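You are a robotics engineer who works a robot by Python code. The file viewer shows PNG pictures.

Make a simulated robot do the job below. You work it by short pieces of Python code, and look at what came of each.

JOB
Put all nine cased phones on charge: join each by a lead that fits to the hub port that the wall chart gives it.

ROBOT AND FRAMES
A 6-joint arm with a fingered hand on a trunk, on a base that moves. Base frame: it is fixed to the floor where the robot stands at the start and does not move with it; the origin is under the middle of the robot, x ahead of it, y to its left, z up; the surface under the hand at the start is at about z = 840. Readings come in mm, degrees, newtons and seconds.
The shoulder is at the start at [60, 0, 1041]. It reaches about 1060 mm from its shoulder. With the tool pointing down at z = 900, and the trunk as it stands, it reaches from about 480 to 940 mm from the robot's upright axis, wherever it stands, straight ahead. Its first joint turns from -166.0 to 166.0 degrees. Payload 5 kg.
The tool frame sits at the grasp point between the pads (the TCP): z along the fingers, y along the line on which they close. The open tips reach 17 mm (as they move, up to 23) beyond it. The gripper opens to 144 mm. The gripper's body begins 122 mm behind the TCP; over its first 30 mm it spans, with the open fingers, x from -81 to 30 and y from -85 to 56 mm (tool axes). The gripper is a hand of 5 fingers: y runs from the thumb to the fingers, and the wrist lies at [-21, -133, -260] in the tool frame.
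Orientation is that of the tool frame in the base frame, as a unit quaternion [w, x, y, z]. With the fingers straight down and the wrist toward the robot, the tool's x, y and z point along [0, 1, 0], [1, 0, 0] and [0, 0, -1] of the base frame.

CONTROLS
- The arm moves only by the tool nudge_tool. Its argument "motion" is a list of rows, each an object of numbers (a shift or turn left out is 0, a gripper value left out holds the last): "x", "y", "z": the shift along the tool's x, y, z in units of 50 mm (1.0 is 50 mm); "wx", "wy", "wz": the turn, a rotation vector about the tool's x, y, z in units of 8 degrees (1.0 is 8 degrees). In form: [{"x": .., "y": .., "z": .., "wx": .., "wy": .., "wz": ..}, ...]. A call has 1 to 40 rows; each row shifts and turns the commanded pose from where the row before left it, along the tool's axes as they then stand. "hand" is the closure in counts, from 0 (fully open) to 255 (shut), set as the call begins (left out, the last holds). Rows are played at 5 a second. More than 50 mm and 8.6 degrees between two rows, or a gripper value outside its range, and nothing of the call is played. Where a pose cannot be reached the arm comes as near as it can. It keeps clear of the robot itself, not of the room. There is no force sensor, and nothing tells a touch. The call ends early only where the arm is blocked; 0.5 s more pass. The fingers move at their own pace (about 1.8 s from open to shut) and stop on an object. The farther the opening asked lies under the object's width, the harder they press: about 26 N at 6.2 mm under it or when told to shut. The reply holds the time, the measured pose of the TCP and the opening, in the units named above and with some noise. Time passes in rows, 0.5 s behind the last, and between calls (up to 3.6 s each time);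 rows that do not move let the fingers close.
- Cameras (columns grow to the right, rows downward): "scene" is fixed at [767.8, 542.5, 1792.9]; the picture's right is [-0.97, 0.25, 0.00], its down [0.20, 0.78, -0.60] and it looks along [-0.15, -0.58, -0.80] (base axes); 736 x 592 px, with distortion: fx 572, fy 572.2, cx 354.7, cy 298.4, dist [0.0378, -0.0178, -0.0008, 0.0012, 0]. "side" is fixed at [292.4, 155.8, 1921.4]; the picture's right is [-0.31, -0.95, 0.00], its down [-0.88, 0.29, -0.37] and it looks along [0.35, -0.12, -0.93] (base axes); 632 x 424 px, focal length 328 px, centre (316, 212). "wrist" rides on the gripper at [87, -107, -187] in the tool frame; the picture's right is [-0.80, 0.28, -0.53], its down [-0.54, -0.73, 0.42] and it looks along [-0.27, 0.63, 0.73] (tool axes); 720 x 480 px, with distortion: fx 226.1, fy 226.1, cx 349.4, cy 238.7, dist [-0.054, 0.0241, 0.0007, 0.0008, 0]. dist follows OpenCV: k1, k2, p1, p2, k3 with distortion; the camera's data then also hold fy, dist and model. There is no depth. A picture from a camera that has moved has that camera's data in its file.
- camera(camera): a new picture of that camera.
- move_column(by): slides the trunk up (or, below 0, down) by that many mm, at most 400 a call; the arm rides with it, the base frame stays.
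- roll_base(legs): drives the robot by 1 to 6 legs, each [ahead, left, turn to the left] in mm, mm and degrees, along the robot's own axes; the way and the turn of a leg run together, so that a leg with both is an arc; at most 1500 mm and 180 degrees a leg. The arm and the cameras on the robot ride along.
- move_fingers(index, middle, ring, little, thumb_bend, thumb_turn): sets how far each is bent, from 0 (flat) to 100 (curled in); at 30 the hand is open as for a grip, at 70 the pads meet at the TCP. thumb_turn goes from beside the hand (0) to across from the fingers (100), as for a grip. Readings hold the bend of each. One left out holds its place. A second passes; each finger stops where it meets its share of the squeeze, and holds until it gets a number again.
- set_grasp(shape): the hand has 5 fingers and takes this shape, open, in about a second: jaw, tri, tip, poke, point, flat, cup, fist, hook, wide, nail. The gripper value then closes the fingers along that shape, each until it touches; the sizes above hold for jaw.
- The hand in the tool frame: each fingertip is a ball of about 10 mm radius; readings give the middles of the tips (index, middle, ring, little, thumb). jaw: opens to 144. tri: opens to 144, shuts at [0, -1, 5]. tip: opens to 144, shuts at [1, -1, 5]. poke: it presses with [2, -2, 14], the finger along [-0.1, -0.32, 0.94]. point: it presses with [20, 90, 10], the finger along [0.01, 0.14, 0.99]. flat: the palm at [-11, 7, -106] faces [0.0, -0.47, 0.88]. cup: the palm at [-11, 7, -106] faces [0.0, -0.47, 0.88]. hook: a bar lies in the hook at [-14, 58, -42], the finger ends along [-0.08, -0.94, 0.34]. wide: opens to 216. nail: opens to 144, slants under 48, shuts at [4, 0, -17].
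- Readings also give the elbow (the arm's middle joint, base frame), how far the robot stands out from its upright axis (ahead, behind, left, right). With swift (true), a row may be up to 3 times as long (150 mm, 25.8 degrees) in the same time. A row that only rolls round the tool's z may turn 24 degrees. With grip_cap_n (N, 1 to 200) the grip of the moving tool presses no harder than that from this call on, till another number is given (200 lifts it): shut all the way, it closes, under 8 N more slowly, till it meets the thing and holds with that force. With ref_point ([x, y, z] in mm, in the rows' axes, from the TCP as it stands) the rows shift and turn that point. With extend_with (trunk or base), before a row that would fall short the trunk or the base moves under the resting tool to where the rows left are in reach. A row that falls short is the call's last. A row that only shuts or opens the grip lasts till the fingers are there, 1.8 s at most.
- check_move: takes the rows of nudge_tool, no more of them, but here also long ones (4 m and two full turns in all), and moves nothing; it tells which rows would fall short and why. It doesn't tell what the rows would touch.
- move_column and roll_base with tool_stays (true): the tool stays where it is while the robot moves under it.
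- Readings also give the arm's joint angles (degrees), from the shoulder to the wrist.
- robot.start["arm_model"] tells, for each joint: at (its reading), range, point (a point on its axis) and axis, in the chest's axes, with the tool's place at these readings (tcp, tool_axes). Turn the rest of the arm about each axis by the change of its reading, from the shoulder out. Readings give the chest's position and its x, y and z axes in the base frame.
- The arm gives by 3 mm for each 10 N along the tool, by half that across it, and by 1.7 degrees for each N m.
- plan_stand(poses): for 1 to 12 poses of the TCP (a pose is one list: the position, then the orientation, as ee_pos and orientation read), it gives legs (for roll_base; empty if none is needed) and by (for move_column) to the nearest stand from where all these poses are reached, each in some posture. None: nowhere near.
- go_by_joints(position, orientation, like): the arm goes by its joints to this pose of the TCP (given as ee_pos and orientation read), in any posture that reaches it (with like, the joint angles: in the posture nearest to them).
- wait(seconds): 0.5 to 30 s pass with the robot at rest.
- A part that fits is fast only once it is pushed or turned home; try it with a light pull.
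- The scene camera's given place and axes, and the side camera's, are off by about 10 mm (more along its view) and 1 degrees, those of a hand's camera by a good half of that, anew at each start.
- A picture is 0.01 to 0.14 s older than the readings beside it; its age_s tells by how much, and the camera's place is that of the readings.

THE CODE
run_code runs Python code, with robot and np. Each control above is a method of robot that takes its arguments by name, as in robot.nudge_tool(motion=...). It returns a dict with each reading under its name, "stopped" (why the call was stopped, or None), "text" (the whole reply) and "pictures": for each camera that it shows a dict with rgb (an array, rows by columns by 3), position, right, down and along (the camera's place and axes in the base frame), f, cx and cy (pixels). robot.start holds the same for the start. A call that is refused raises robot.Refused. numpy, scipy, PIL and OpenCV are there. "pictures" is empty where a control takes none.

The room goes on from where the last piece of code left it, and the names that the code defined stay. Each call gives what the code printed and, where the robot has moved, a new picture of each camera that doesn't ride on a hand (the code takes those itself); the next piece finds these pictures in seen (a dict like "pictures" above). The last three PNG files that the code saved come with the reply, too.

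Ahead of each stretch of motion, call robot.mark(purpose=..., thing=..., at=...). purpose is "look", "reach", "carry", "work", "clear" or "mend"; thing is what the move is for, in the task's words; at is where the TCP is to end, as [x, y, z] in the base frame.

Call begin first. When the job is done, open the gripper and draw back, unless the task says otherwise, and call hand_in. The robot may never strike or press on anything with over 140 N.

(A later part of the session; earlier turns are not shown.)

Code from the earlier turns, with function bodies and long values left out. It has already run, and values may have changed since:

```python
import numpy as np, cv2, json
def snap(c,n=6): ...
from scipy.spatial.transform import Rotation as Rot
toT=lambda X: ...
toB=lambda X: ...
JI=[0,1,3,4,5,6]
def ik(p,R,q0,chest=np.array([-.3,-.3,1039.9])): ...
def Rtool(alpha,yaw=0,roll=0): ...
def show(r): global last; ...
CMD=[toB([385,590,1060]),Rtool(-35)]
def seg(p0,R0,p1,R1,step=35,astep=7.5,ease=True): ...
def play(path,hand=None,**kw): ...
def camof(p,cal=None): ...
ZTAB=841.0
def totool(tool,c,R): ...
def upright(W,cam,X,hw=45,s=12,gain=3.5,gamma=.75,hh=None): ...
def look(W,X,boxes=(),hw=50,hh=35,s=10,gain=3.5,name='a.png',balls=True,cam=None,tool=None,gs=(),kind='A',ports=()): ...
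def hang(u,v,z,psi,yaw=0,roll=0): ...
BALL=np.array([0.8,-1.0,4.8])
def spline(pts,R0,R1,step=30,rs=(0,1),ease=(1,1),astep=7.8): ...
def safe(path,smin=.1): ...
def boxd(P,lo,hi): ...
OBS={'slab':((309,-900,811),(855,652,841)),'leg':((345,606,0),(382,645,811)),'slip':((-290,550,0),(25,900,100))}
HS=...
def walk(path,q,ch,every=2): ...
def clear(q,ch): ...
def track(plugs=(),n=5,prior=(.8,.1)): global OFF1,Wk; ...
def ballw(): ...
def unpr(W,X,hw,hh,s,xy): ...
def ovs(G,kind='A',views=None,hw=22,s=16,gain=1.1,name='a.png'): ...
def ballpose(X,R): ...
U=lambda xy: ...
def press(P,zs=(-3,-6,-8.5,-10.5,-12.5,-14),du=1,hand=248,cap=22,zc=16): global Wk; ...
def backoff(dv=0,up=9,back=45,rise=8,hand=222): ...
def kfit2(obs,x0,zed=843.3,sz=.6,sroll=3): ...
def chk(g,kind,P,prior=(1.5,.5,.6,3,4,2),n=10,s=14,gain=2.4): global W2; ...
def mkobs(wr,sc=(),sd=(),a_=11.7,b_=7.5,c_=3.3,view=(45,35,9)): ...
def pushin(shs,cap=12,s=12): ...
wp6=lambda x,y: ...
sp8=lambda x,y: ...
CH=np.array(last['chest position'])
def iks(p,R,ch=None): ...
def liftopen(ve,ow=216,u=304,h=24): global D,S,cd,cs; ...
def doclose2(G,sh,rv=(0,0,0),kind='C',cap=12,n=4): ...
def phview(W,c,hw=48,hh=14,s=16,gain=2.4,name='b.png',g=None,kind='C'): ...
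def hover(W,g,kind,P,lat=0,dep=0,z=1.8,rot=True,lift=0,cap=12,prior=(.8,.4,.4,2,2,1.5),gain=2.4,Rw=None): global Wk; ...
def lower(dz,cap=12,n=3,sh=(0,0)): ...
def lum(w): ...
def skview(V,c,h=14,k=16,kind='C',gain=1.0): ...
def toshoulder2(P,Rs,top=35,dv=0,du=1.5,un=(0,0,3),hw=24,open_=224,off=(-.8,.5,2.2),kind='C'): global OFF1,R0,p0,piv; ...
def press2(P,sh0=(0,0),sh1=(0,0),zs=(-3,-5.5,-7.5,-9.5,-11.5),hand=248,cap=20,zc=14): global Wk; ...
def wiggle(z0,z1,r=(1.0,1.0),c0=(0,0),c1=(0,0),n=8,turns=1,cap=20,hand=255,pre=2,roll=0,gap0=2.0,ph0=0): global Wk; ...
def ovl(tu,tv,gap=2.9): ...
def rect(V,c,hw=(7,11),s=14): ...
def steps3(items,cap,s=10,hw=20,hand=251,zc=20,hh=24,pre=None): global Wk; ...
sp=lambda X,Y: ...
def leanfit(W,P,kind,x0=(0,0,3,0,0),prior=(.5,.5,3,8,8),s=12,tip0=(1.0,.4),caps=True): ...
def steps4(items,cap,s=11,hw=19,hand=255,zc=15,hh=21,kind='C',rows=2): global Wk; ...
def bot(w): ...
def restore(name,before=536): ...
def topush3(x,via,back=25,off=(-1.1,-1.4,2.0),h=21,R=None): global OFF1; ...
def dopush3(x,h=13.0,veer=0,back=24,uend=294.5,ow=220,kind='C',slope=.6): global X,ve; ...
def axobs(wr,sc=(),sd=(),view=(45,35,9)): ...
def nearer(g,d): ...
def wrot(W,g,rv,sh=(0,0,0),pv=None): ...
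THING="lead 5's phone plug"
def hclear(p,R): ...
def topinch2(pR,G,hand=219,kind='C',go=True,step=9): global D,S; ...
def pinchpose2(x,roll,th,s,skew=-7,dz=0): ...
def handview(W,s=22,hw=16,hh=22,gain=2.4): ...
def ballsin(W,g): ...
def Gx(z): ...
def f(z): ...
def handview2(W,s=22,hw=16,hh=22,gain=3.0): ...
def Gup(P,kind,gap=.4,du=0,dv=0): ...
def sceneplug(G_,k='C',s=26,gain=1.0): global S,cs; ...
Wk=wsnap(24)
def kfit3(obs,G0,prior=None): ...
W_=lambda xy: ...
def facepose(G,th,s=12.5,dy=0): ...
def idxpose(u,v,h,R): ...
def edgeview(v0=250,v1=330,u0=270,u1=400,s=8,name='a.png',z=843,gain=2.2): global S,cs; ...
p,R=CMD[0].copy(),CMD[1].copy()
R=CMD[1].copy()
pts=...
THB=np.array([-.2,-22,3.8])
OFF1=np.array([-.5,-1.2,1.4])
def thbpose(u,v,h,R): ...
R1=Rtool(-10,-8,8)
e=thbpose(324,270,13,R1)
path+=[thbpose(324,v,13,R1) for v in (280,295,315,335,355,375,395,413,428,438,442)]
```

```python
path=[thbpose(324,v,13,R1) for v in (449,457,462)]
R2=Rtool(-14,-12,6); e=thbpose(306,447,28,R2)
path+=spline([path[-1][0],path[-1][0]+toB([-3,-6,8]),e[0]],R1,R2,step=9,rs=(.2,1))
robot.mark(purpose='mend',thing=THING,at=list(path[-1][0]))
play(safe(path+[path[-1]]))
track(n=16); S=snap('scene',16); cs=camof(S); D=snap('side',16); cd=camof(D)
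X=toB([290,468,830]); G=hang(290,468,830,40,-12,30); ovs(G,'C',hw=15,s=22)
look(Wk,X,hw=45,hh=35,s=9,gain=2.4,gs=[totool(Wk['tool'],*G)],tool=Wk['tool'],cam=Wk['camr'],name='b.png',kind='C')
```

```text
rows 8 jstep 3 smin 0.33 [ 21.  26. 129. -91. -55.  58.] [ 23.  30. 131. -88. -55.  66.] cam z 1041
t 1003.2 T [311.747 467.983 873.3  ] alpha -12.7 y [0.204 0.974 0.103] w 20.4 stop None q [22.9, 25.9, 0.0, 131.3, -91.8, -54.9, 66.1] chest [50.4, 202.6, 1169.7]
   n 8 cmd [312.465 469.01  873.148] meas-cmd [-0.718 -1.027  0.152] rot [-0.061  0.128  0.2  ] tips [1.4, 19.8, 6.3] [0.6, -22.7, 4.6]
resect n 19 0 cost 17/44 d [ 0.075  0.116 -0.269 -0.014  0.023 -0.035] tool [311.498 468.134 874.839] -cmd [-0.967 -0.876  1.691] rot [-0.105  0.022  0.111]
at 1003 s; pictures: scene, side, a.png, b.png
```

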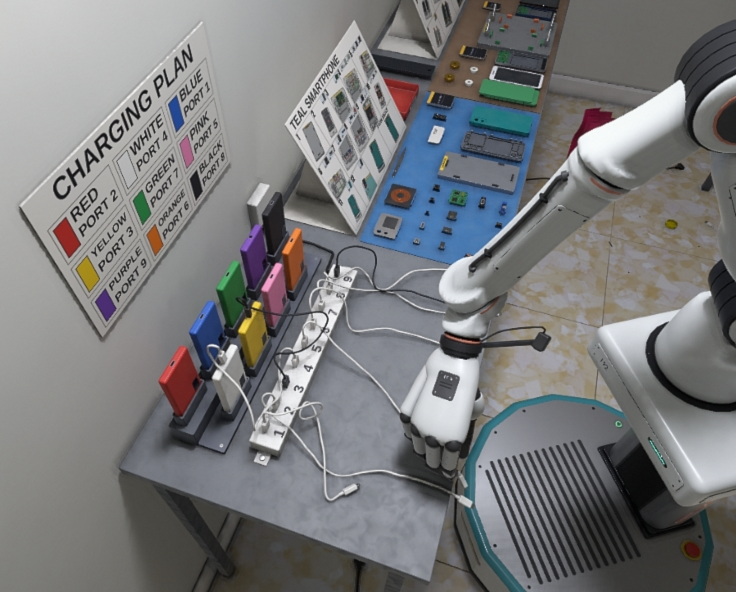

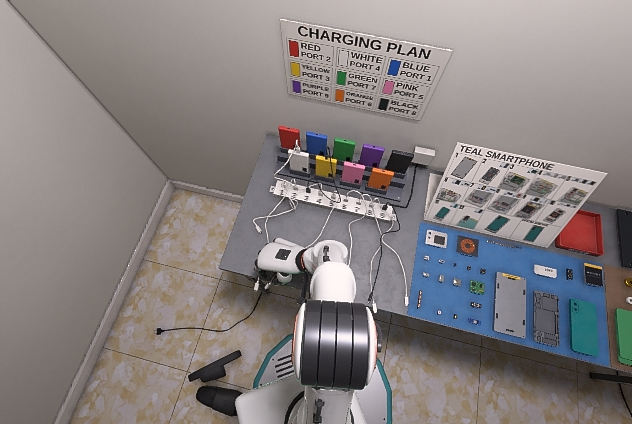

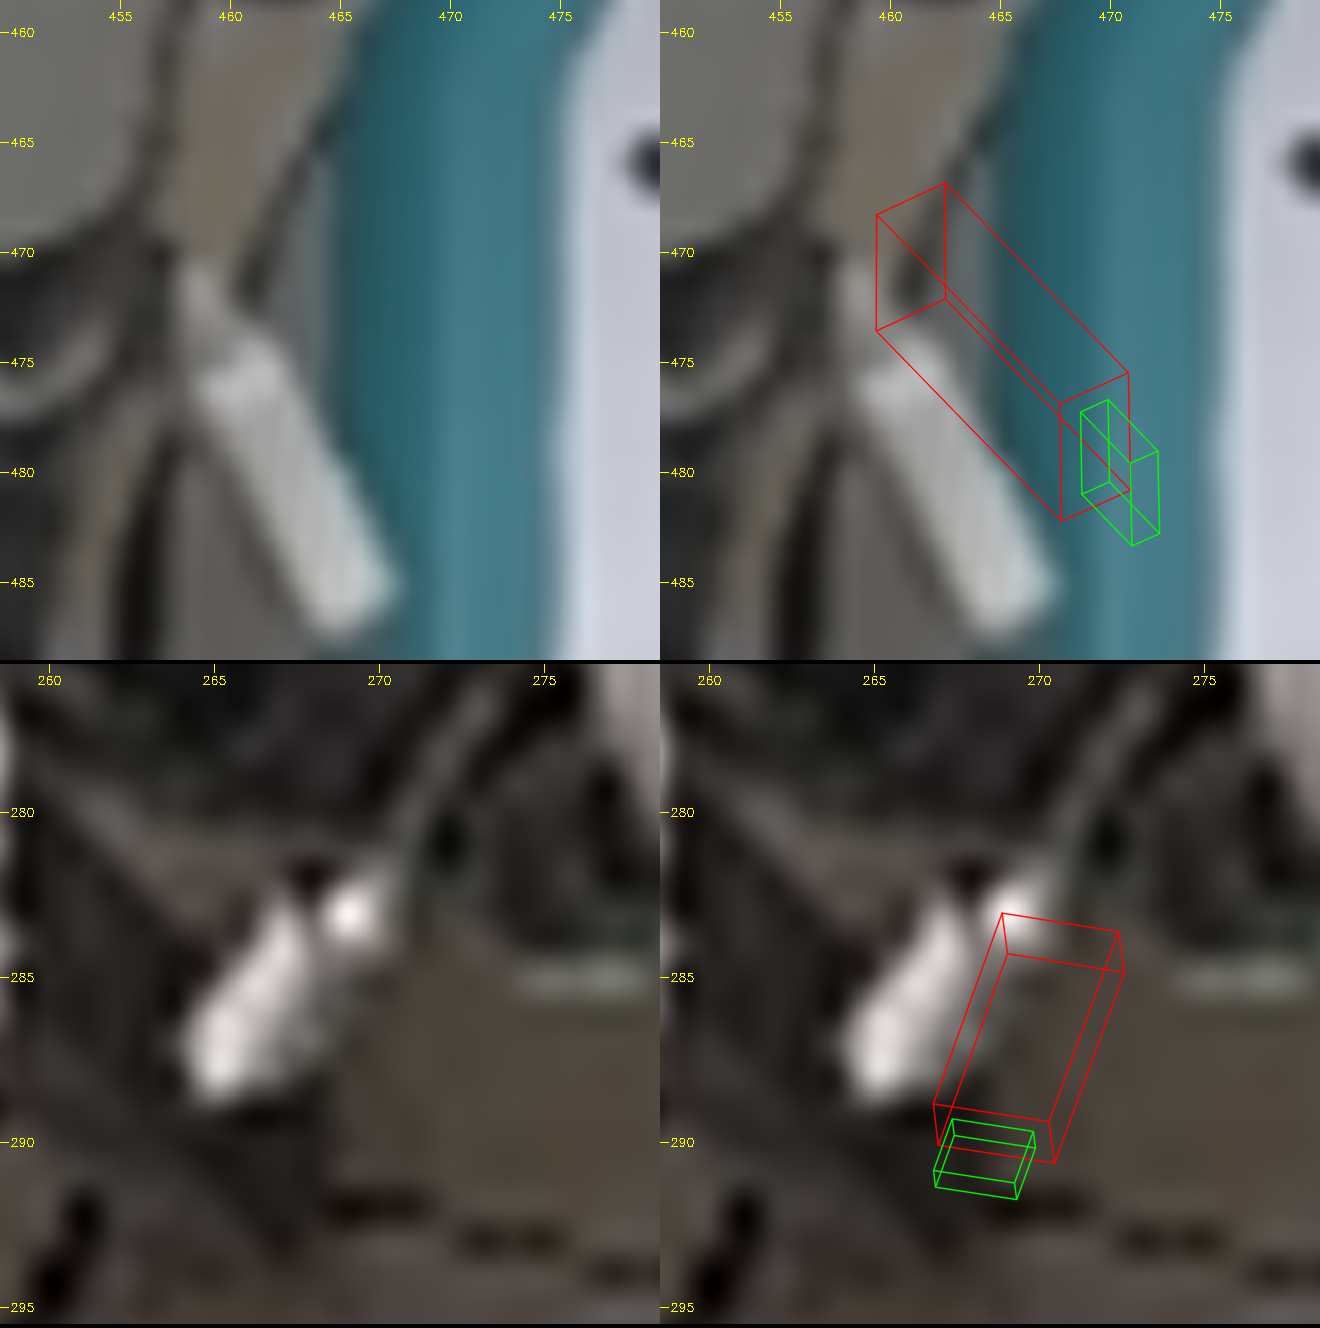

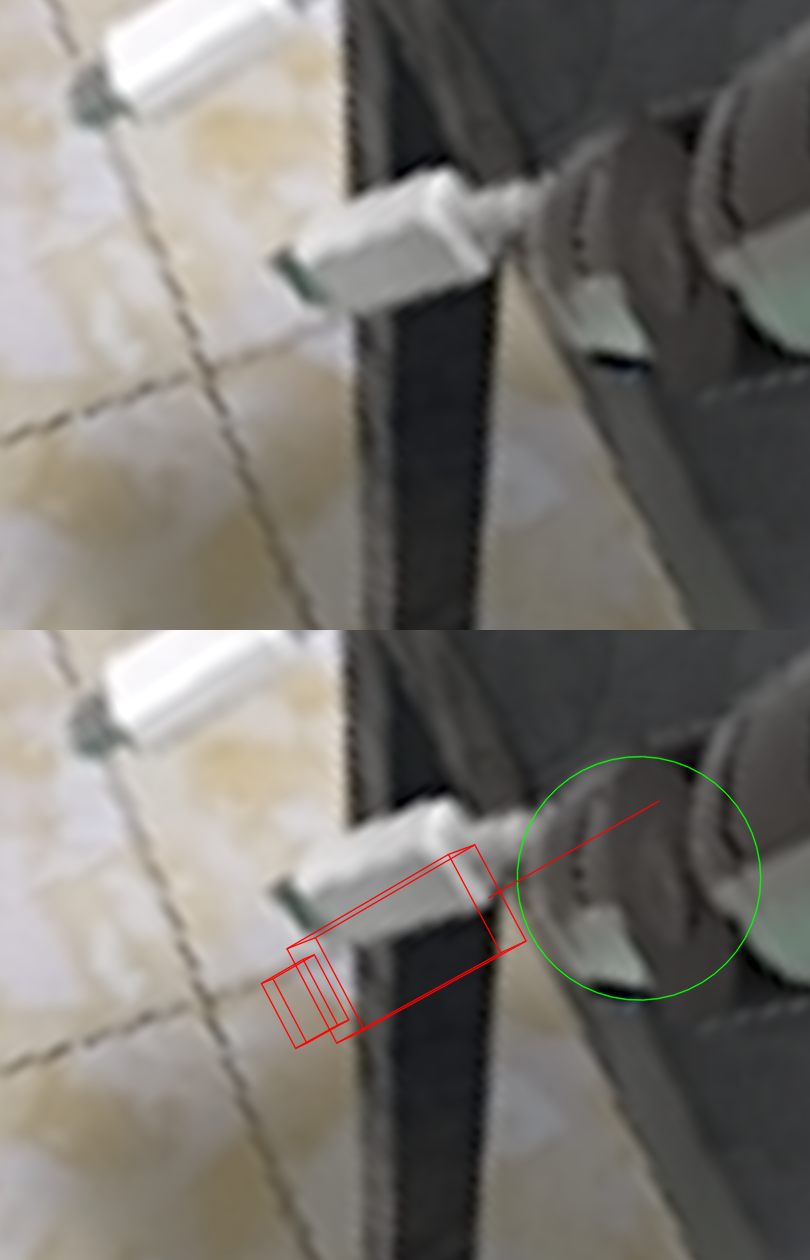

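```python
a_,b_,c_=11.6,5.6,3.05
W_=lambda xy:np.ravel(unpr(Wk,X,45,35,9,xy))
obs=[(Wk['camr'],W_(p_),m) for p_,m in [((302,263),(-a_,b_,c_)),((348,316),(-a_,-b_,c_)),((478,274),(a_,-b_,c_)),((425,212),(a_,b_,c_)),((443,168),(a_,b_,-c_)),((308,226),(-a_,b_,-c_))]]
obs+=[(cs,np.array((467.7,485.2)),(-a_,b_,c_)),(cs,np.array((464.4,487.6)),(-a_,b_,-c_)),(cs,np.array((458.6,476.6)),(a_,b_,-c_)),(cd,np.array((264.2,287.6)),(-a_,b_,-c_)),(cd,np.array((267.8,288.2)),(-a_,-b_,c_))]
x=kfit2(obs,[291,478,830,40,-25,60],zed=843.5,sz=4,sroll=300); G=hang(*x); ovs(G,'C',hw=15,s=22); print(toT(G[1].T).round(2))
look(Wk,X,hw=45,hh=35,s=9,gain=1.8,gs=[totool(Wk['tool'],*G)],tool=Wk['tool'],cam=Wk['camr'],name='b.png',kind='C')
OFF1=np.array([-.8,-1.4,1.8])
for dr in (0,10,20):
  for th in (50,62,74,86):
    p,R=pinchpose2(x,x[5]-dr,th,13.5,skew=-4); q=np.array(last['joint angles'],float); sm=9
    for pp,RR in seg(CMD[0],CMD[1],p,R,10,ease=False): q,e,s=ik(pp,RR,q,CH); sm=min(sm,s)
    print(dr,th,toT(R[:,2]).round(2),{k:float(v) for k,v in hclear(p,R).items()},q[JI].round(),'s%.2f'%sm,{k:int(v) for k,v in clear(q,CH).items() if v<60})
```

```text
kfit [292.8 477.5 827.6  46.8 -33.4  75.6] res [-0.9 -0.9 -0.1  0.9  0.8  0.7  0.2 -0.4  0.1  0.2  0.2 -0.1 -0.2  0.5  0.1 -0.1  0.8  0.1 -0.2 -0.6 -0.3 -0.3] [0.3 0.3]
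[[ 0.57 -0.38  0.73]
 [-0.45  0.6   0.66]
 [-0.69 -0.71  0.17]]
0 50 [ 0.14  0.81 -0.57] {0: 1.7, 8: -9.3, 9: -20.6, 10: -13.5} [  39.   61.  121.  -70. -107.    7.] s0.35 {'slab': -21}
0 62 [ 0.32  0.82 -0.47] {0: 2.6, 8: -3.7, 9: -8.6, 10: -6.1, 12: 8.1, 13: 6.4} [  41.   65.  125.  -62. -112.   -5.] s0.34 {'slab': -23}
0 74 [ 0.49  0.8  -0.35] {0: 3.5, 8: 1.4, 9: 2.5, 10: 10.9} [  42.   72.  126.  -52. -121.  -15.] s0.34 {'slab': 0}
0 86 [ 0.64  0.74 -0.22] {0: 4.3, 8: 5.9} [  41.   80.  126.  -39. -136.  -19.] s0.25 {'slab': 3}
10 50 [ 0.2   0.73 -0.66] {0: 1.8, 8: -3.3, 9: -10.7, 10: 1.4} [ 39.  56. 129. -66. -99.   5.] s0.35 {'slab': -11}
10 62 [ 0.39  0.72 -0.57] {0: 2.7, 8: 2.4, 9: 1.7, 10: 10.6} [  41.   61.  133.  -56. -106.   -8.] s0.34 {'slab': 0}
10 74 [ 0.56  0.69 -0.46] {0: 3.7, 8: 7.7} [  41.   68.  135.  -44. -117.  -19.] s0.33 {'slab': 2}
10 86 [ 0.71  0.62 -0.33] {0: 4.5} [  38.   77.  134.  -27. -135.  -22.] s0.20 {'slab': 3}
20 50 [ 0.24  0.63 -0.74] {0: 1.8, 8: 2.5, 9: -0.7} [ 37.  51. 136. -59. -93.   4.] s0.34 {'slab': -1}
20 62 [ 0.43  0.61 -0.66] {0: 2.8, 8: 8.4, 9: 11.2} [  38.   56.  141.  -46. -101.  -10.] s0.33 {'slab': 2}
20 74 [ 0.61  0.56 -0.56] {0: 3.7} [  36.   63.  143.  -31. -116.  -19.] s0.26 {'slab': 2}
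20 86 [ 0.76  0.49 -0.43] {0: 4.6} [  30.   73.  142.   -7. -142.  -17.] s0.13 {'slab': 3}
at 1003 s; pictures: a.png, b.png
```

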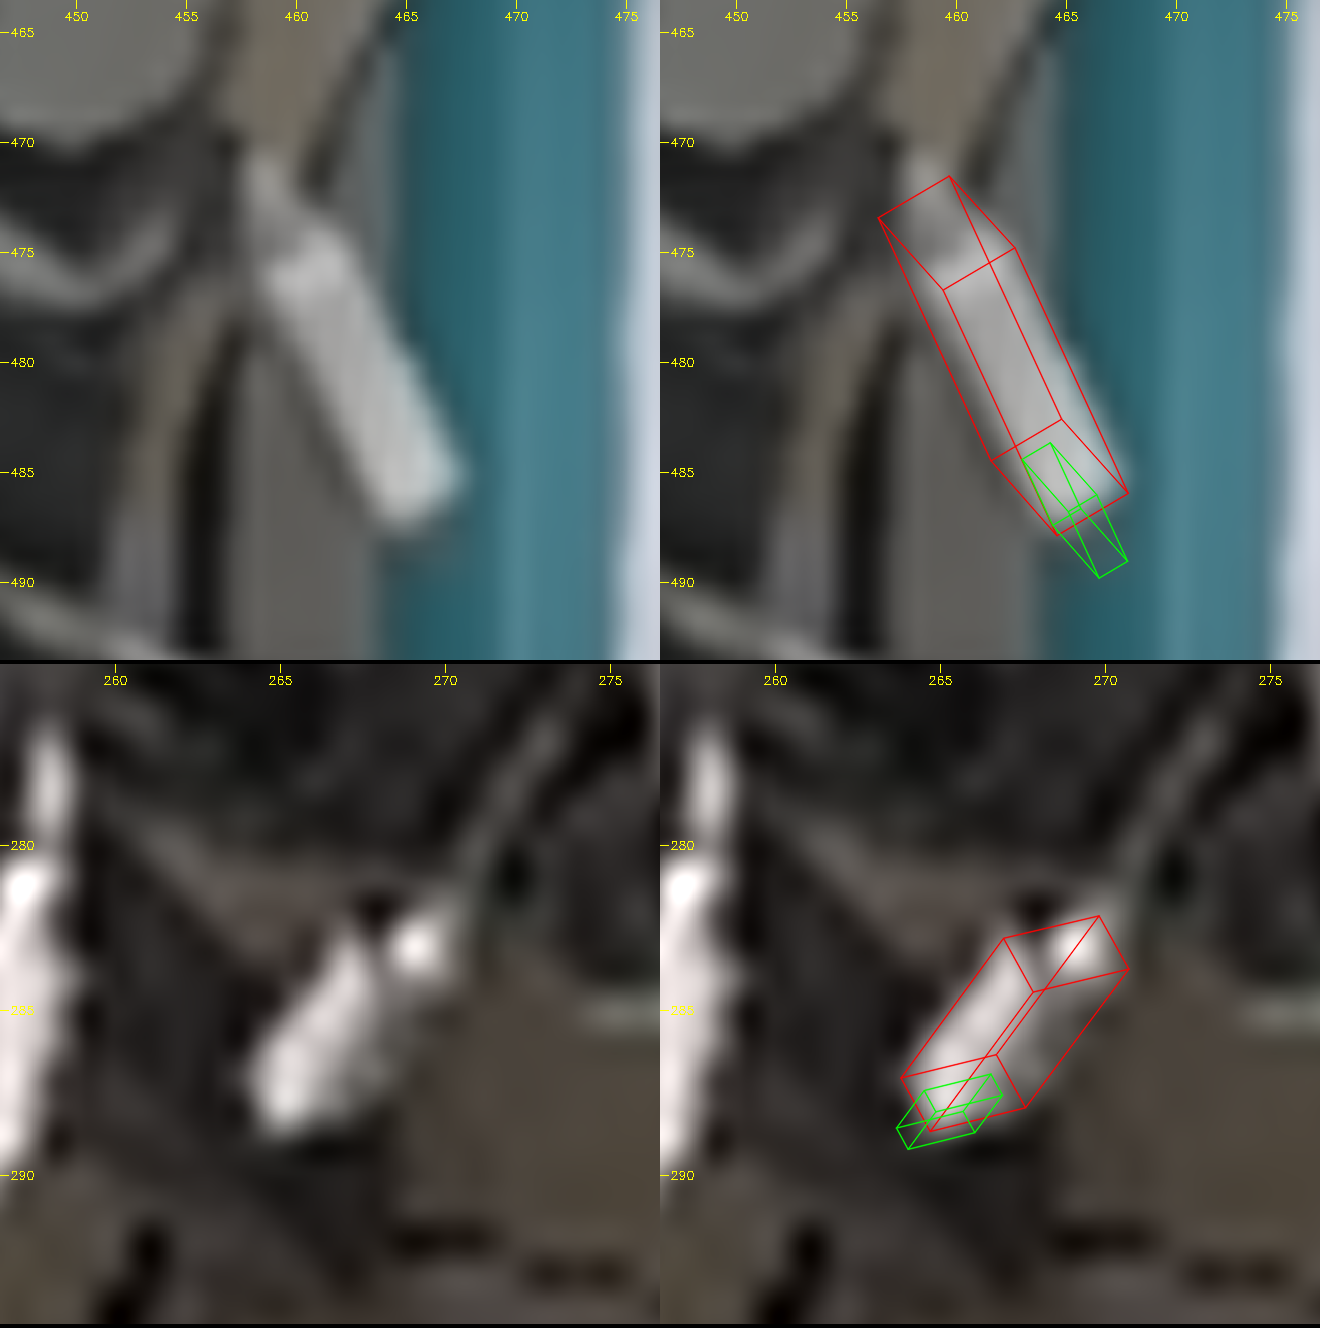

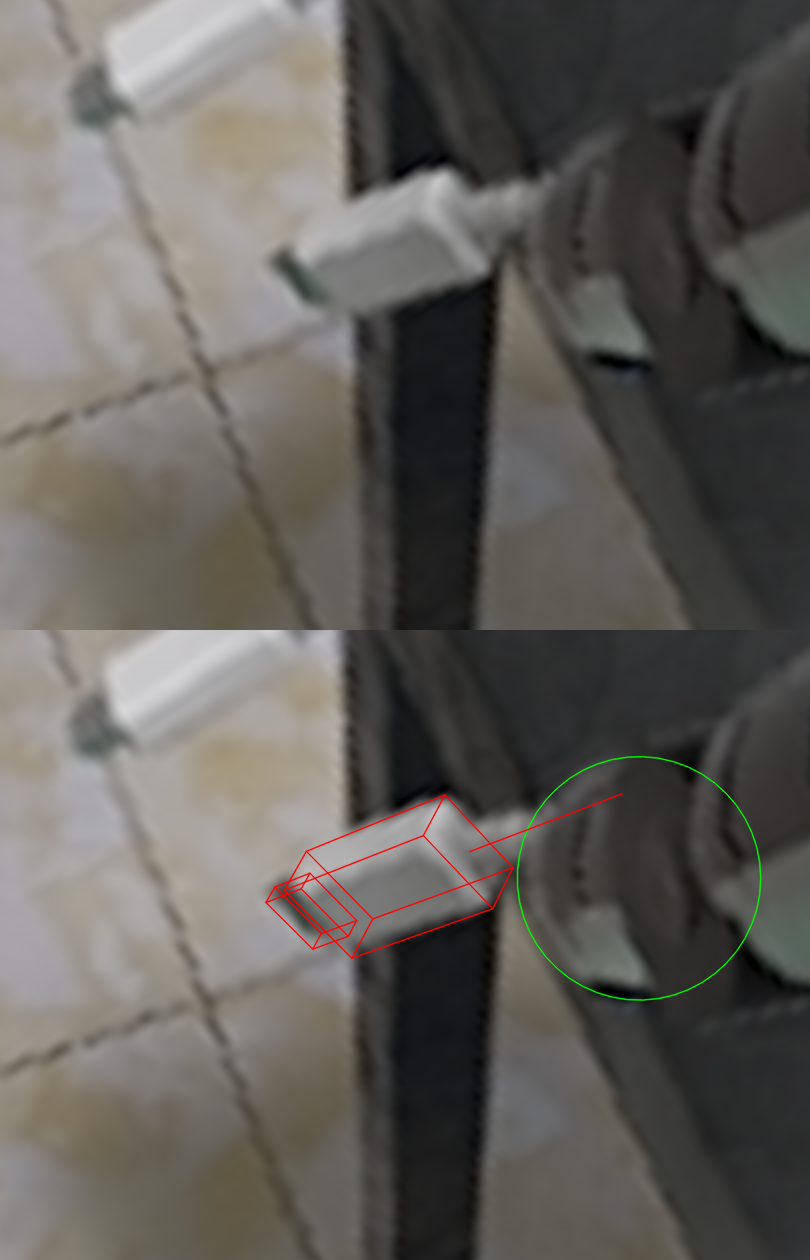

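```python
HS2=list(HS[1:])+[((0,-20,4),11.3),((1.3,18.5,6),9.8)]
def hclear2(p,R,lim=10):
    p=p+toB(OFF1); Pp=toT(np.array([p+R@np.array(h,float) for h,_ in HS2])); dd=boxd(Pp,*OBS['slab'])-np.array([r_ for _,r_ in HS2])
    return {i+1:float(round(v,1)) for i,v in enumerate(dd) if v<lim}
p,R=pinchpose2(x,x[5]-9,64,13.2,skew=-4,dz=-.3); p=p+R[:,1]*2.0
path=spline([CMD[0],toB([284,452,868]),p-R[:,2]*30+toB([-4,0,0]),p-R[:,2]*13+toB([-1.5,0,0]),p],CMD[1],R,step=9,rs=(0,.72))
for pp in path: print(toT(pp[0]).round(),hclear2(*pp))
walk(path,last['joint angles'],CH,3); safe(path)
print('C2 clearance',min(np.linalg.norm(pp[0]+pp[1]@np.array(h,float)-toB([283,512,831]))-r-14 for pp in path for h,r in HS2))
# slab thickness from the wrist picture
for z in (816,821,826): print(z,[np.ravel(upright(Wk,Wk['camr'],X,hw=45,hh=35,s=9)[1](toB([309,v,z]))).round() for v in (420,440)])
```

```text
[310. 467. 873.] {}
[307. 465. 874.] {}
[303. 463. 874.] {}
[299. 460. 874.] {}
[294. 457. 873.] {}
[289. 454. 871.] {}
[283. 452. 867.] {}
[279. 451. 862.] {}
[277. 452. 856.] {}
[276. 454. 850.] {}
[277. 458. 845.] {}
[281. 462. 842.] {}
[284. 466. 840.] {16: 6.6}
[287. 470. 837.] {8: 8.4, 9: 8.4, 16: 3.7}
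[289. 473. 835.] {8: 6.2, 9: 6.1, 16: 1.4}
[291. 475. 833.] {8: 4.5, 9: 4.4, 16: -0.3}
[292. 477. 832.] {8: 3.3, 9: 3.2, 16: -1.5}
   0 [310. 467. 873.] [ 24.  26. 133. -89. -55.  62.] e0.00 s0.34 st4 {'slab': 18, 'cords': 102}
   3 [299. 460. 874.] [ 29.  26. 140. -76. -62.  40.] e0.00 s0.35 st9 {'slab': 20}
   6 [283. 452. 867.] [ 38.  35. 145. -63. -80.  12.] e0.00 s0.40 st9 {'slab': 22}
   9 [276. 454. 850.] [  45.   54.  140.  -60. -100.   -8.] e0.00 s0.46 st6 {'slab': 20}
   12 [284. 466. 840.] [  43.   61.  135.  -57. -107.  -11.] e0.00 s0.46 st1 {'slab': 10}
   15 [291. 475. 833.] [  41.   62.  133.  -55. -108.  -10.] e0.00 s0.46 st1 {'slab': 3}
   16 [292. 477. 832.] [  41.   62.  133.  -54. -108.  -10.] e0.00 s0.46 st0 {'slab': 2}
  min {'slab': 2, 'leg': 123, 'slip': 753, 'hub': 199, 'ph': 281, 'wall': 436, 'ph2': 336, 'cords': 102, 'base': 489, 'floor': 789}
   rows 17 jstep 9 smin 0.34 [  24.   26.  133.  -89. -108.  -12.] [ 45.  62. 145. -54. -55.  62.] cam z 818
C2 clearance -2.9065711304741164
816 [array([732., 678.]), array([655., 521.])]
821 [array([738., 661.]), array([659., 503.])]
826 [array([743., 644.]), array([663., 484.])]
at 1003 s; pictures: none, as the robot has not moved
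```

```python
p,R=pinchpose2(x,x[5]-9,64,13.2,skew=-4,dz=-.3); p=p+R[:,1]*2.6+toB([-.5,0,0])
path=spline([CMD[0],toB([284,452,868]),p-R[:,2]*30+toB([-4,0,0]),p-R[:,2]*13+toB([-1.5,0,0]),p],CMD[1],R,step=9,rs=(0,.72))
robot.mark(purpose='reach',thing=THING,at=list(p))
play(safe(path+[path[-1]]),hand=223)
track(n=14); S=snap('scene',12); cs=camof(S); D=snap('side',12); cd=camof(D)
ft=np.array(Wk['read']['fingertips']); print('balls in plug',[(G[1].T@(Wk['tool'][0]+Wk['tool'][1]@f_-G[0])).round(1) for f_ in (ft[0],ft[4],BALL)])
look(Wk,G[0],hw=35,hh=30,s=10,gain=3.0,gs=[totool(Wk['tool'],*G)],tool=Wk['tool'],cam=Wk['camr'],name='b.png',kind='C'); ovs(G,'C',hw=15,s=22,gain=1.4)
```

```text
rows 18 jstep 9 smin 0.34 [  24.   26.  133.  -89. -108.  -12.] [ 45.  62. 145. -54. -55.  62.] cam z 818
t 1007.3 T [290.004 476.193 834.6  ] alpha 36.9 y [-0.299  0.671  0.679] w 17.1 stop None q [40.5, 61.6, 0.0, 133.3, -54.6, -107.7, -10.0] chest [50.0, 202.4, 1169.7]
   n 18 cmd [291.688 477.444 832.081] meas-cmd [-1.684 -1.251  2.519] rot [0.076 0.168 0.177] tips [0.8, 17.6, 5.5] [2.6, -18.5, 3.9]
resect n 4 4 cost 9/82 d [-0.236  0.18   0.49   0.059 -0.075  0.101] tool [289.196 476.46  833.935] -cmd [-2.492 -0.984  1.855] rot [0.044 0.211 0.339]
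balls in plug [array([ 1. , 22.1, -2.9]), array([ -2.5, -13.1,   4.8]), array([-0. ,  3.8,  0.5])]
at 1007 s; pictures: scene, side, b.png, a.png
```

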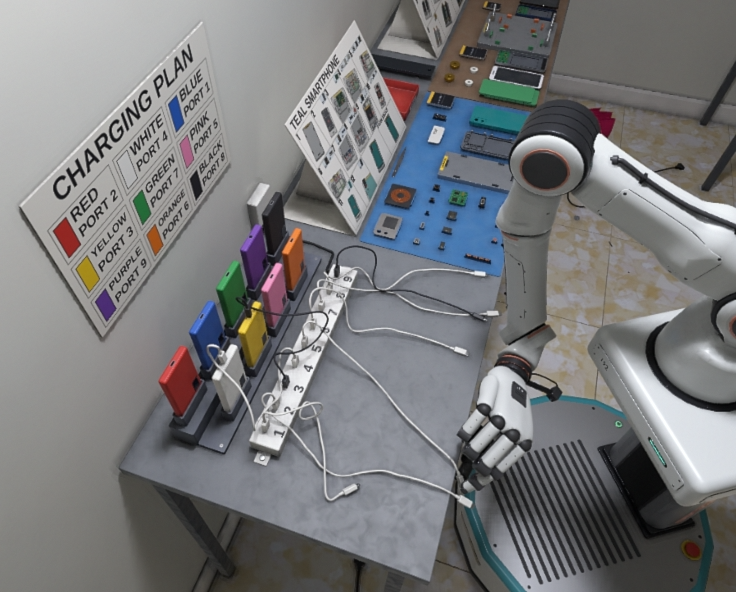

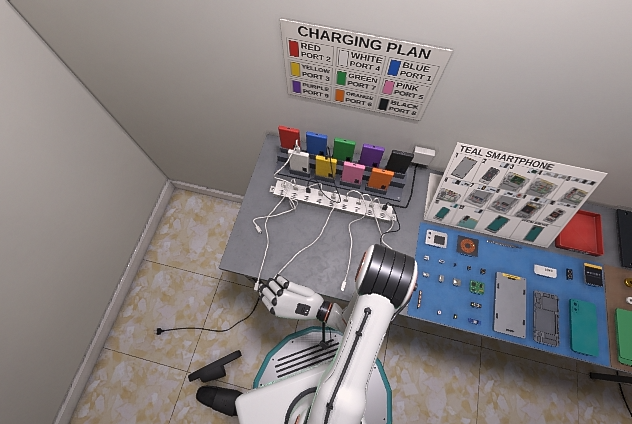

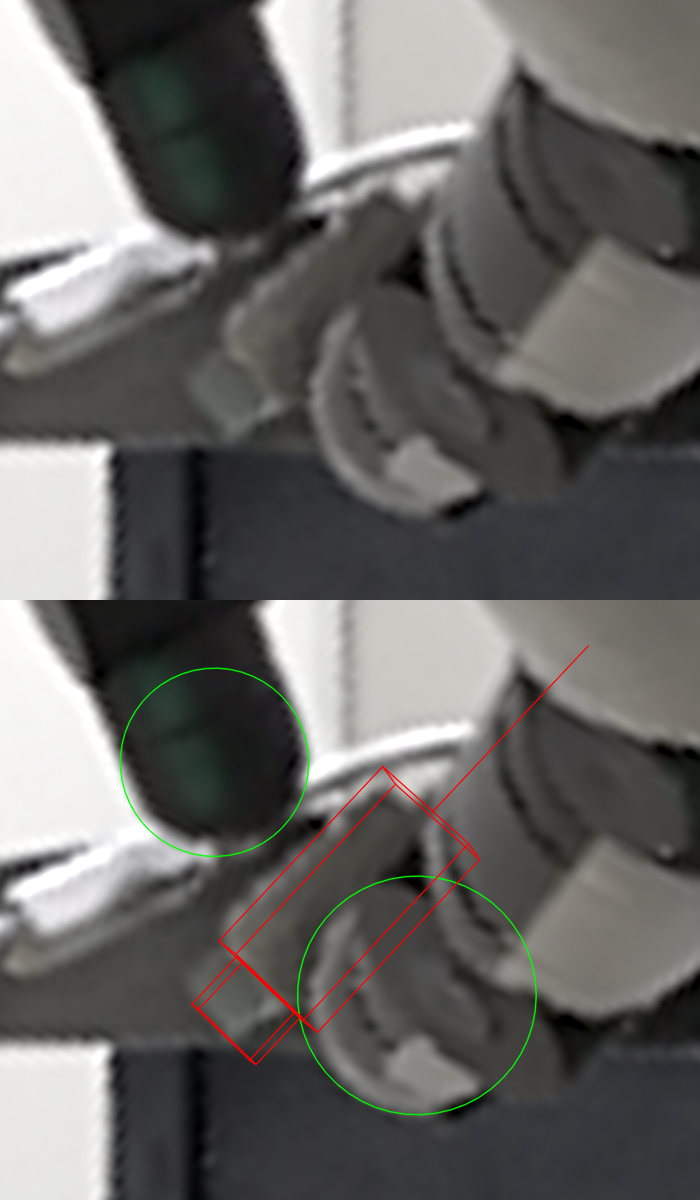

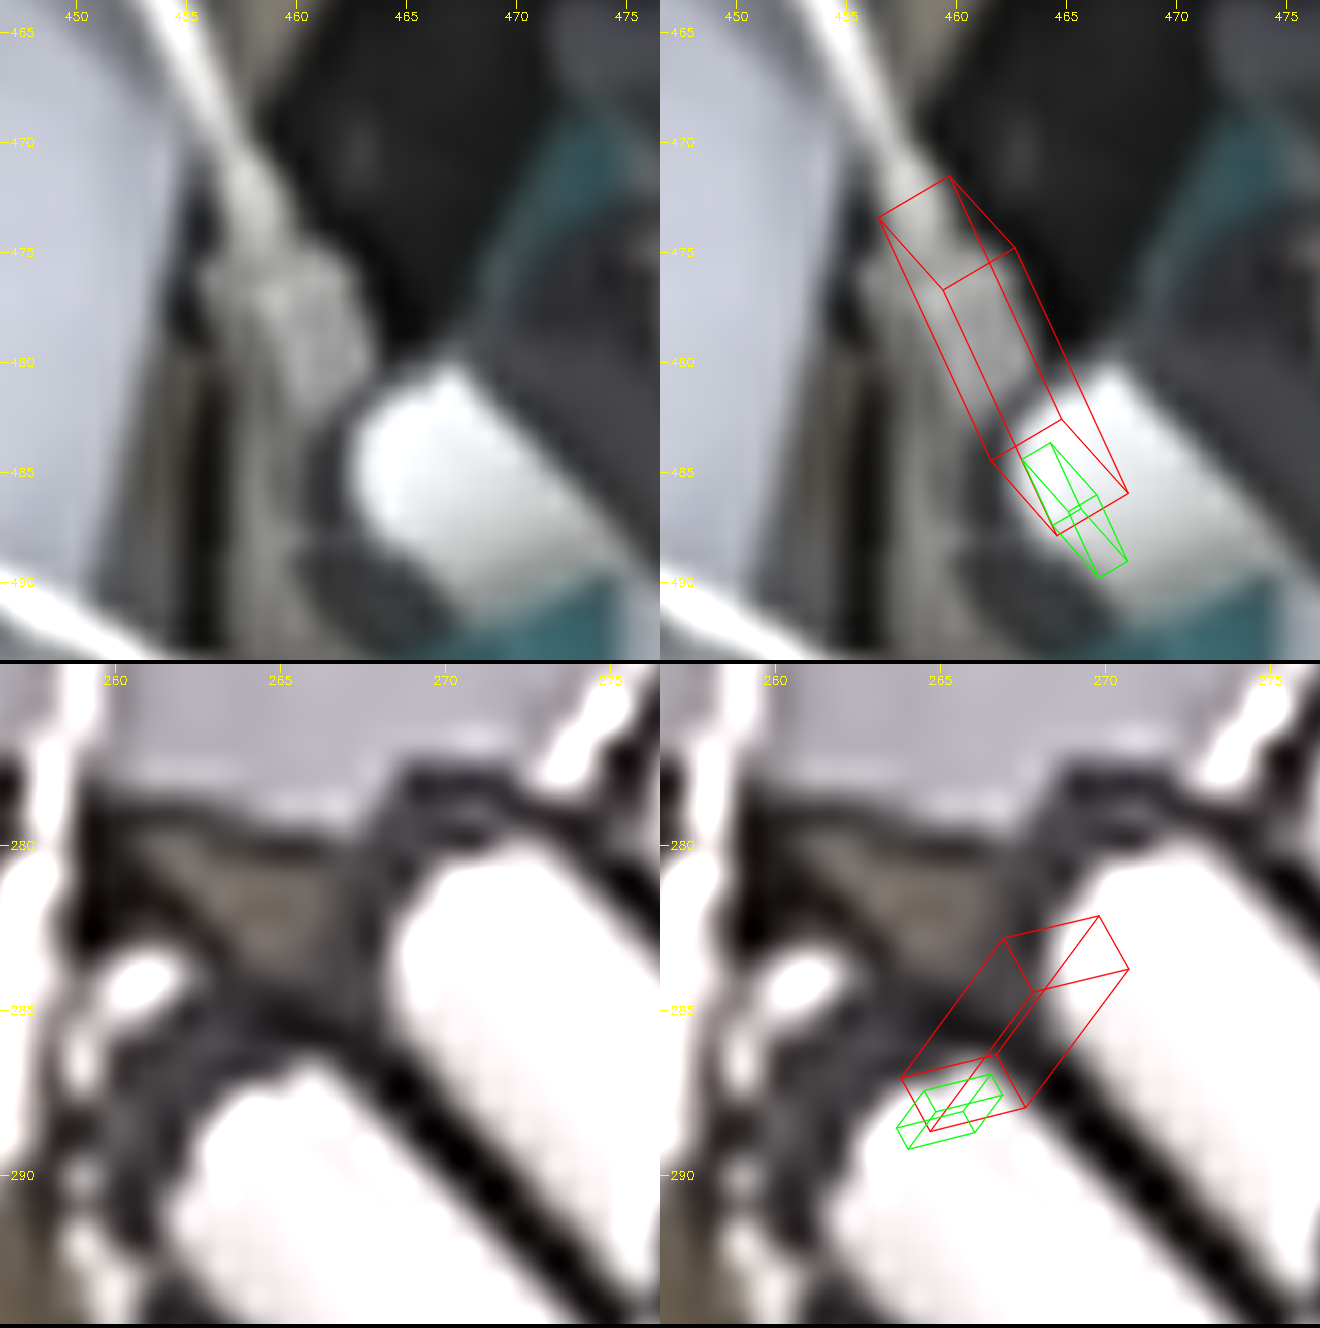

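```python
pv_=CMD[0]+CMD[1]@BALL
Q=Rot.from_rotvec(G[1][:,0]*np.radians(2)).as_matrix()
p=pv_+Q@(CMD[0]-pv_)+G[1]@np.array([1.5,-3.6,-1.0]); R=Q@CMD[1]
robot.mark(purpose='reach',thing=THING,at=list(p))
play(safe([(p,R)]*2))
def pinchview(G,kind='C',gain=3.0):
    global S,cs,D,cd
    track(n=14); S=snap('scene',12); cs=camof(S); D=snap('side',8); cd=camof(D)
    ft=np.array(Wk['read']['fingertips']); print('balls in plug',[(G[1].T@(Wk['tool'][0]+Wk['tool'][1]@f_-G[0])).round(1) for f_ in (ft[0],ft[4],BALL)])
    look(Wk,G[0],hw=30,hh=26,s=12,gain=gain,gs=[totool(Wk['tool'],*G)],tool=Wk['tool'],cam=Wk['camr'],name='b.png',kind=kind); ovs(G,kind,views=[(S,cs)],hw=15,s=22,gain=1.3)
pinchview(G)
```

```text
rows 2 jstep 3 smin 0.48 [  41.   63.  131.  -56. -109.   -9.] [  41.   63.  131.  -56. -109.   -9.] cam z 811
t 1008.2 T [290.582 473.827 832.6  ] alpha 36.3 y [-0.32   0.645  0.693] w 16.8 stop None q [41.2, 62.8, 0.0, 131.2, -56.7, -108.7, -8.7] chest [49.8, 202.6, 1169.7]
   n 2 cmd [294.885 475.322 830.539] meas-cmd [-4.303 -1.495  2.061] rot [0.262 0.772 0.48 ] tips [0.8, 17.6, 5.5] [2.3, -17.3, 4.6]
resect n 4 3 cost 10/73 d [ 0.038  0.271 -0.341 -0.011 -0.045 -0.02 ] tool [289.386 474.725 832.911] -cmd [-5.499 -0.597  2.372] rot [0.23 0.66 0.44]
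balls in plug [array([ 1.1, 20.5, -1.4]), array([ -2.5, -13.8,   4.2]), array([-0. ,  2.2,  1.4])]
at 1008 s; pictures: scene, side, b.png, a.png
```

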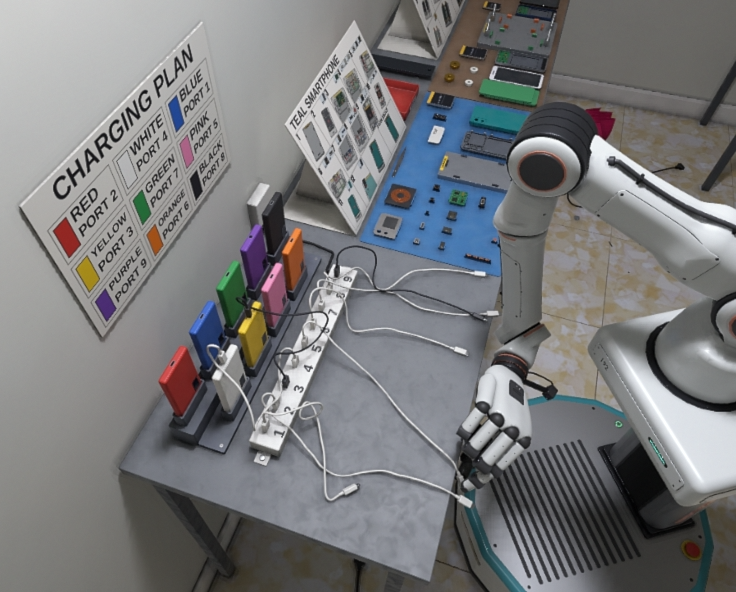

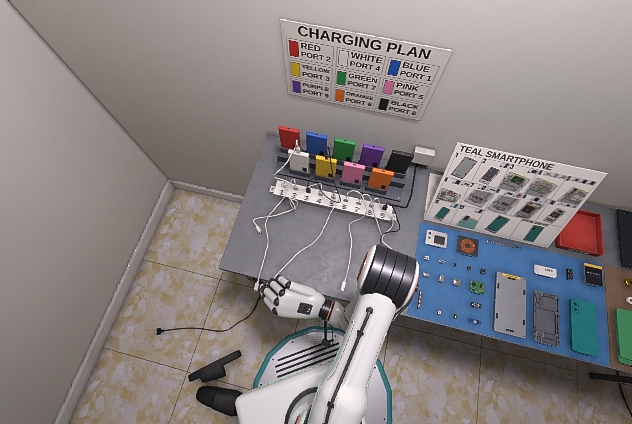

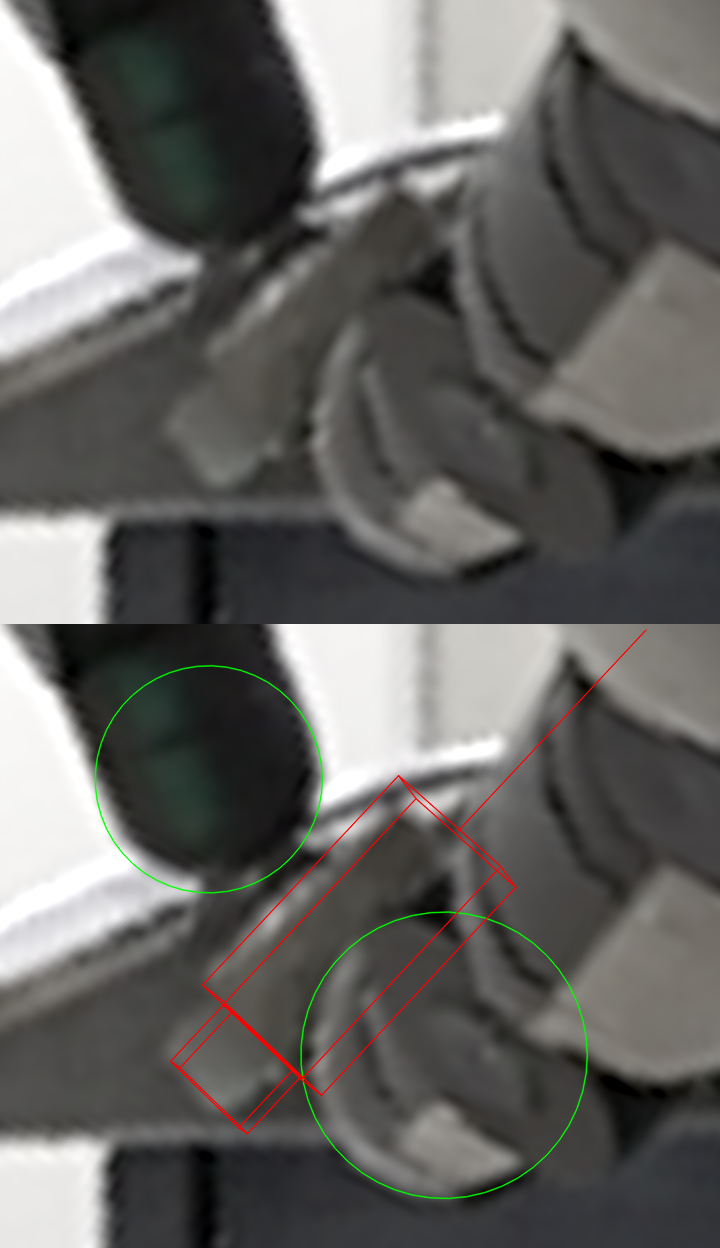

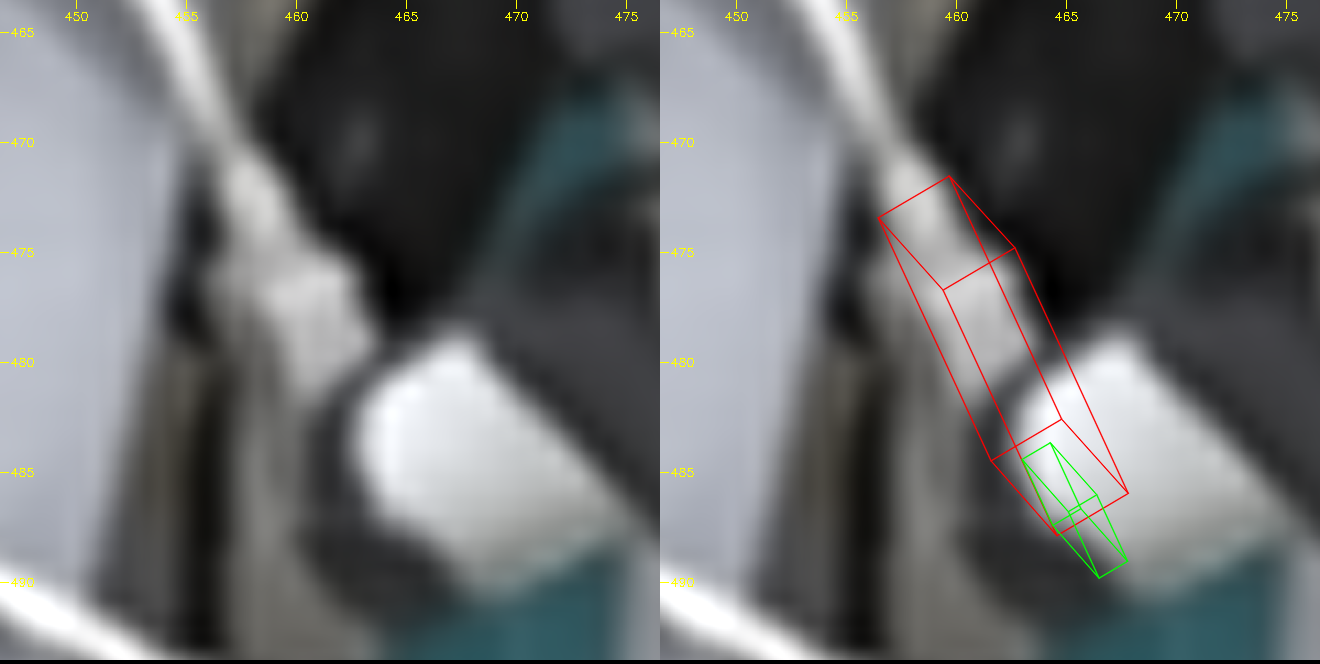

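```python
p,R=CMD[0].copy(),CMD[1].copy()
e=p+toB([-9,0,0])-R[:,2]*22
robot.mark(purpose='mend',thing=THING,at=list(e))
play(safe([(p+toB([-5.5,0,0]),R),(p+toB([-7.5,0,0])-R[:,2]*9,R),(e,R),(e,R)]))
track(n=14); S=snap('scene',12); cs=camof(S); D=snap('side',12); cd=camof(D)
look(Wk,G[0],hw=30,hh=26,s=12,gain=3,gs=[totool(Wk['tool'],*G)],tool=Wk['tool'],cam=Wk['camr'],name='b.png',kind='C'); ovs(G,'C',hw=15,s=22,gain=1.3)
HS2=list(HS[1:])+[((0,-18.5,4),11.3),((1.3,17.5,6),9.8),((0,-30,-8),13),((3,30,-3),10.5),((4,40,-13),11)]
OFF1=np.array([-.8,-1.4,1.8]); res=[]
for al in range(-30,11,5):
  for ya in range(-45,11,5):
    for ro in range(-15,31,5):
        R=Rtool(al,ya,ro); b=G[0]+G[1]@np.array([.5,1.5,0]); p=b-R@BALL-toB(OFF1)
        c=min(hclear2(p,R,99).values()); ax=-R.T@G[1][:,0]; th=np.degrees(np.arctan2(ax[0],ax[2])); yl=G[1].T@R[:,1]
        if c>1.5 and 22<th<38: res.append((round(abs(yl[2]),3),al,ya,ro,round(th),c,yl.round(2).tolist()))
res.sort(reverse=True)
for r_ in res[:8]: print(r_)
```

```text
rows 4 jstep 3 smin 0.47 [  41.   62.  131.  -61. -109.  -12.] [  45.   63.  134.  -56. -107.  -10.] cam z 811
t 1009.5 T [276.333 456.635 844.1  ] alpha 37.0 y [-0.325  0.649  0.688] w 17.0 stop None q [45.5, 61.2, 0.0, 134.0, -61.4, -107.1, -11.2] chest [50.4, 202.1, 1169.7]
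   n 4 cmd [277.079 458.787 842.073] meas-cmd [-0.745 -2.152  2.027] rot [0.067 0.189 0.241] tips [0.8, 17.6, 5.5] [-1.4, -22.7, 5.1]
resect n 4 4 cost 12/86 d [ 0.444 -0.317 -0.479  0.09  -0.085  0.066] tool [275.922 457.071 842.862] -cmd [-1.157 -1.716  0.789] rot [0.141 0.17  0.262]
(np.float64(0.816), -5, -10, 0, 36, 1.6, [-0.27, 0.51, -0.82])
(np.float64(0.798), -5, -10, 5, 35, 2.3, [-0.21, 0.57, -0.8])
(np.float64(0.798), -10, -10, 5, 30, 1.6, [-0.21, 0.57, -0.8])
(np.float64(0.783), -5, -5, -10, 37, 3.4, [-0.45, 0.43, -0.78])
(np.float64(0.783), -10, -5, -10, 32, 1.8, [-0.45, 0.43, -0.78])
(np.float64(0.777), -5, -5, -5, 36, 3.7, [-0.39, 0.5, -0.78])
(np.float64(0.777), -10, -5, -5, 31, 2.1, [-0.39, 0.5, -0.78])
(np.float64(0.774), -5, -10, 10, 34, 2.5, [-0.14, 0.62, -0.77])
at 1009 s; pictures: scene, side, b.png, a.png
```

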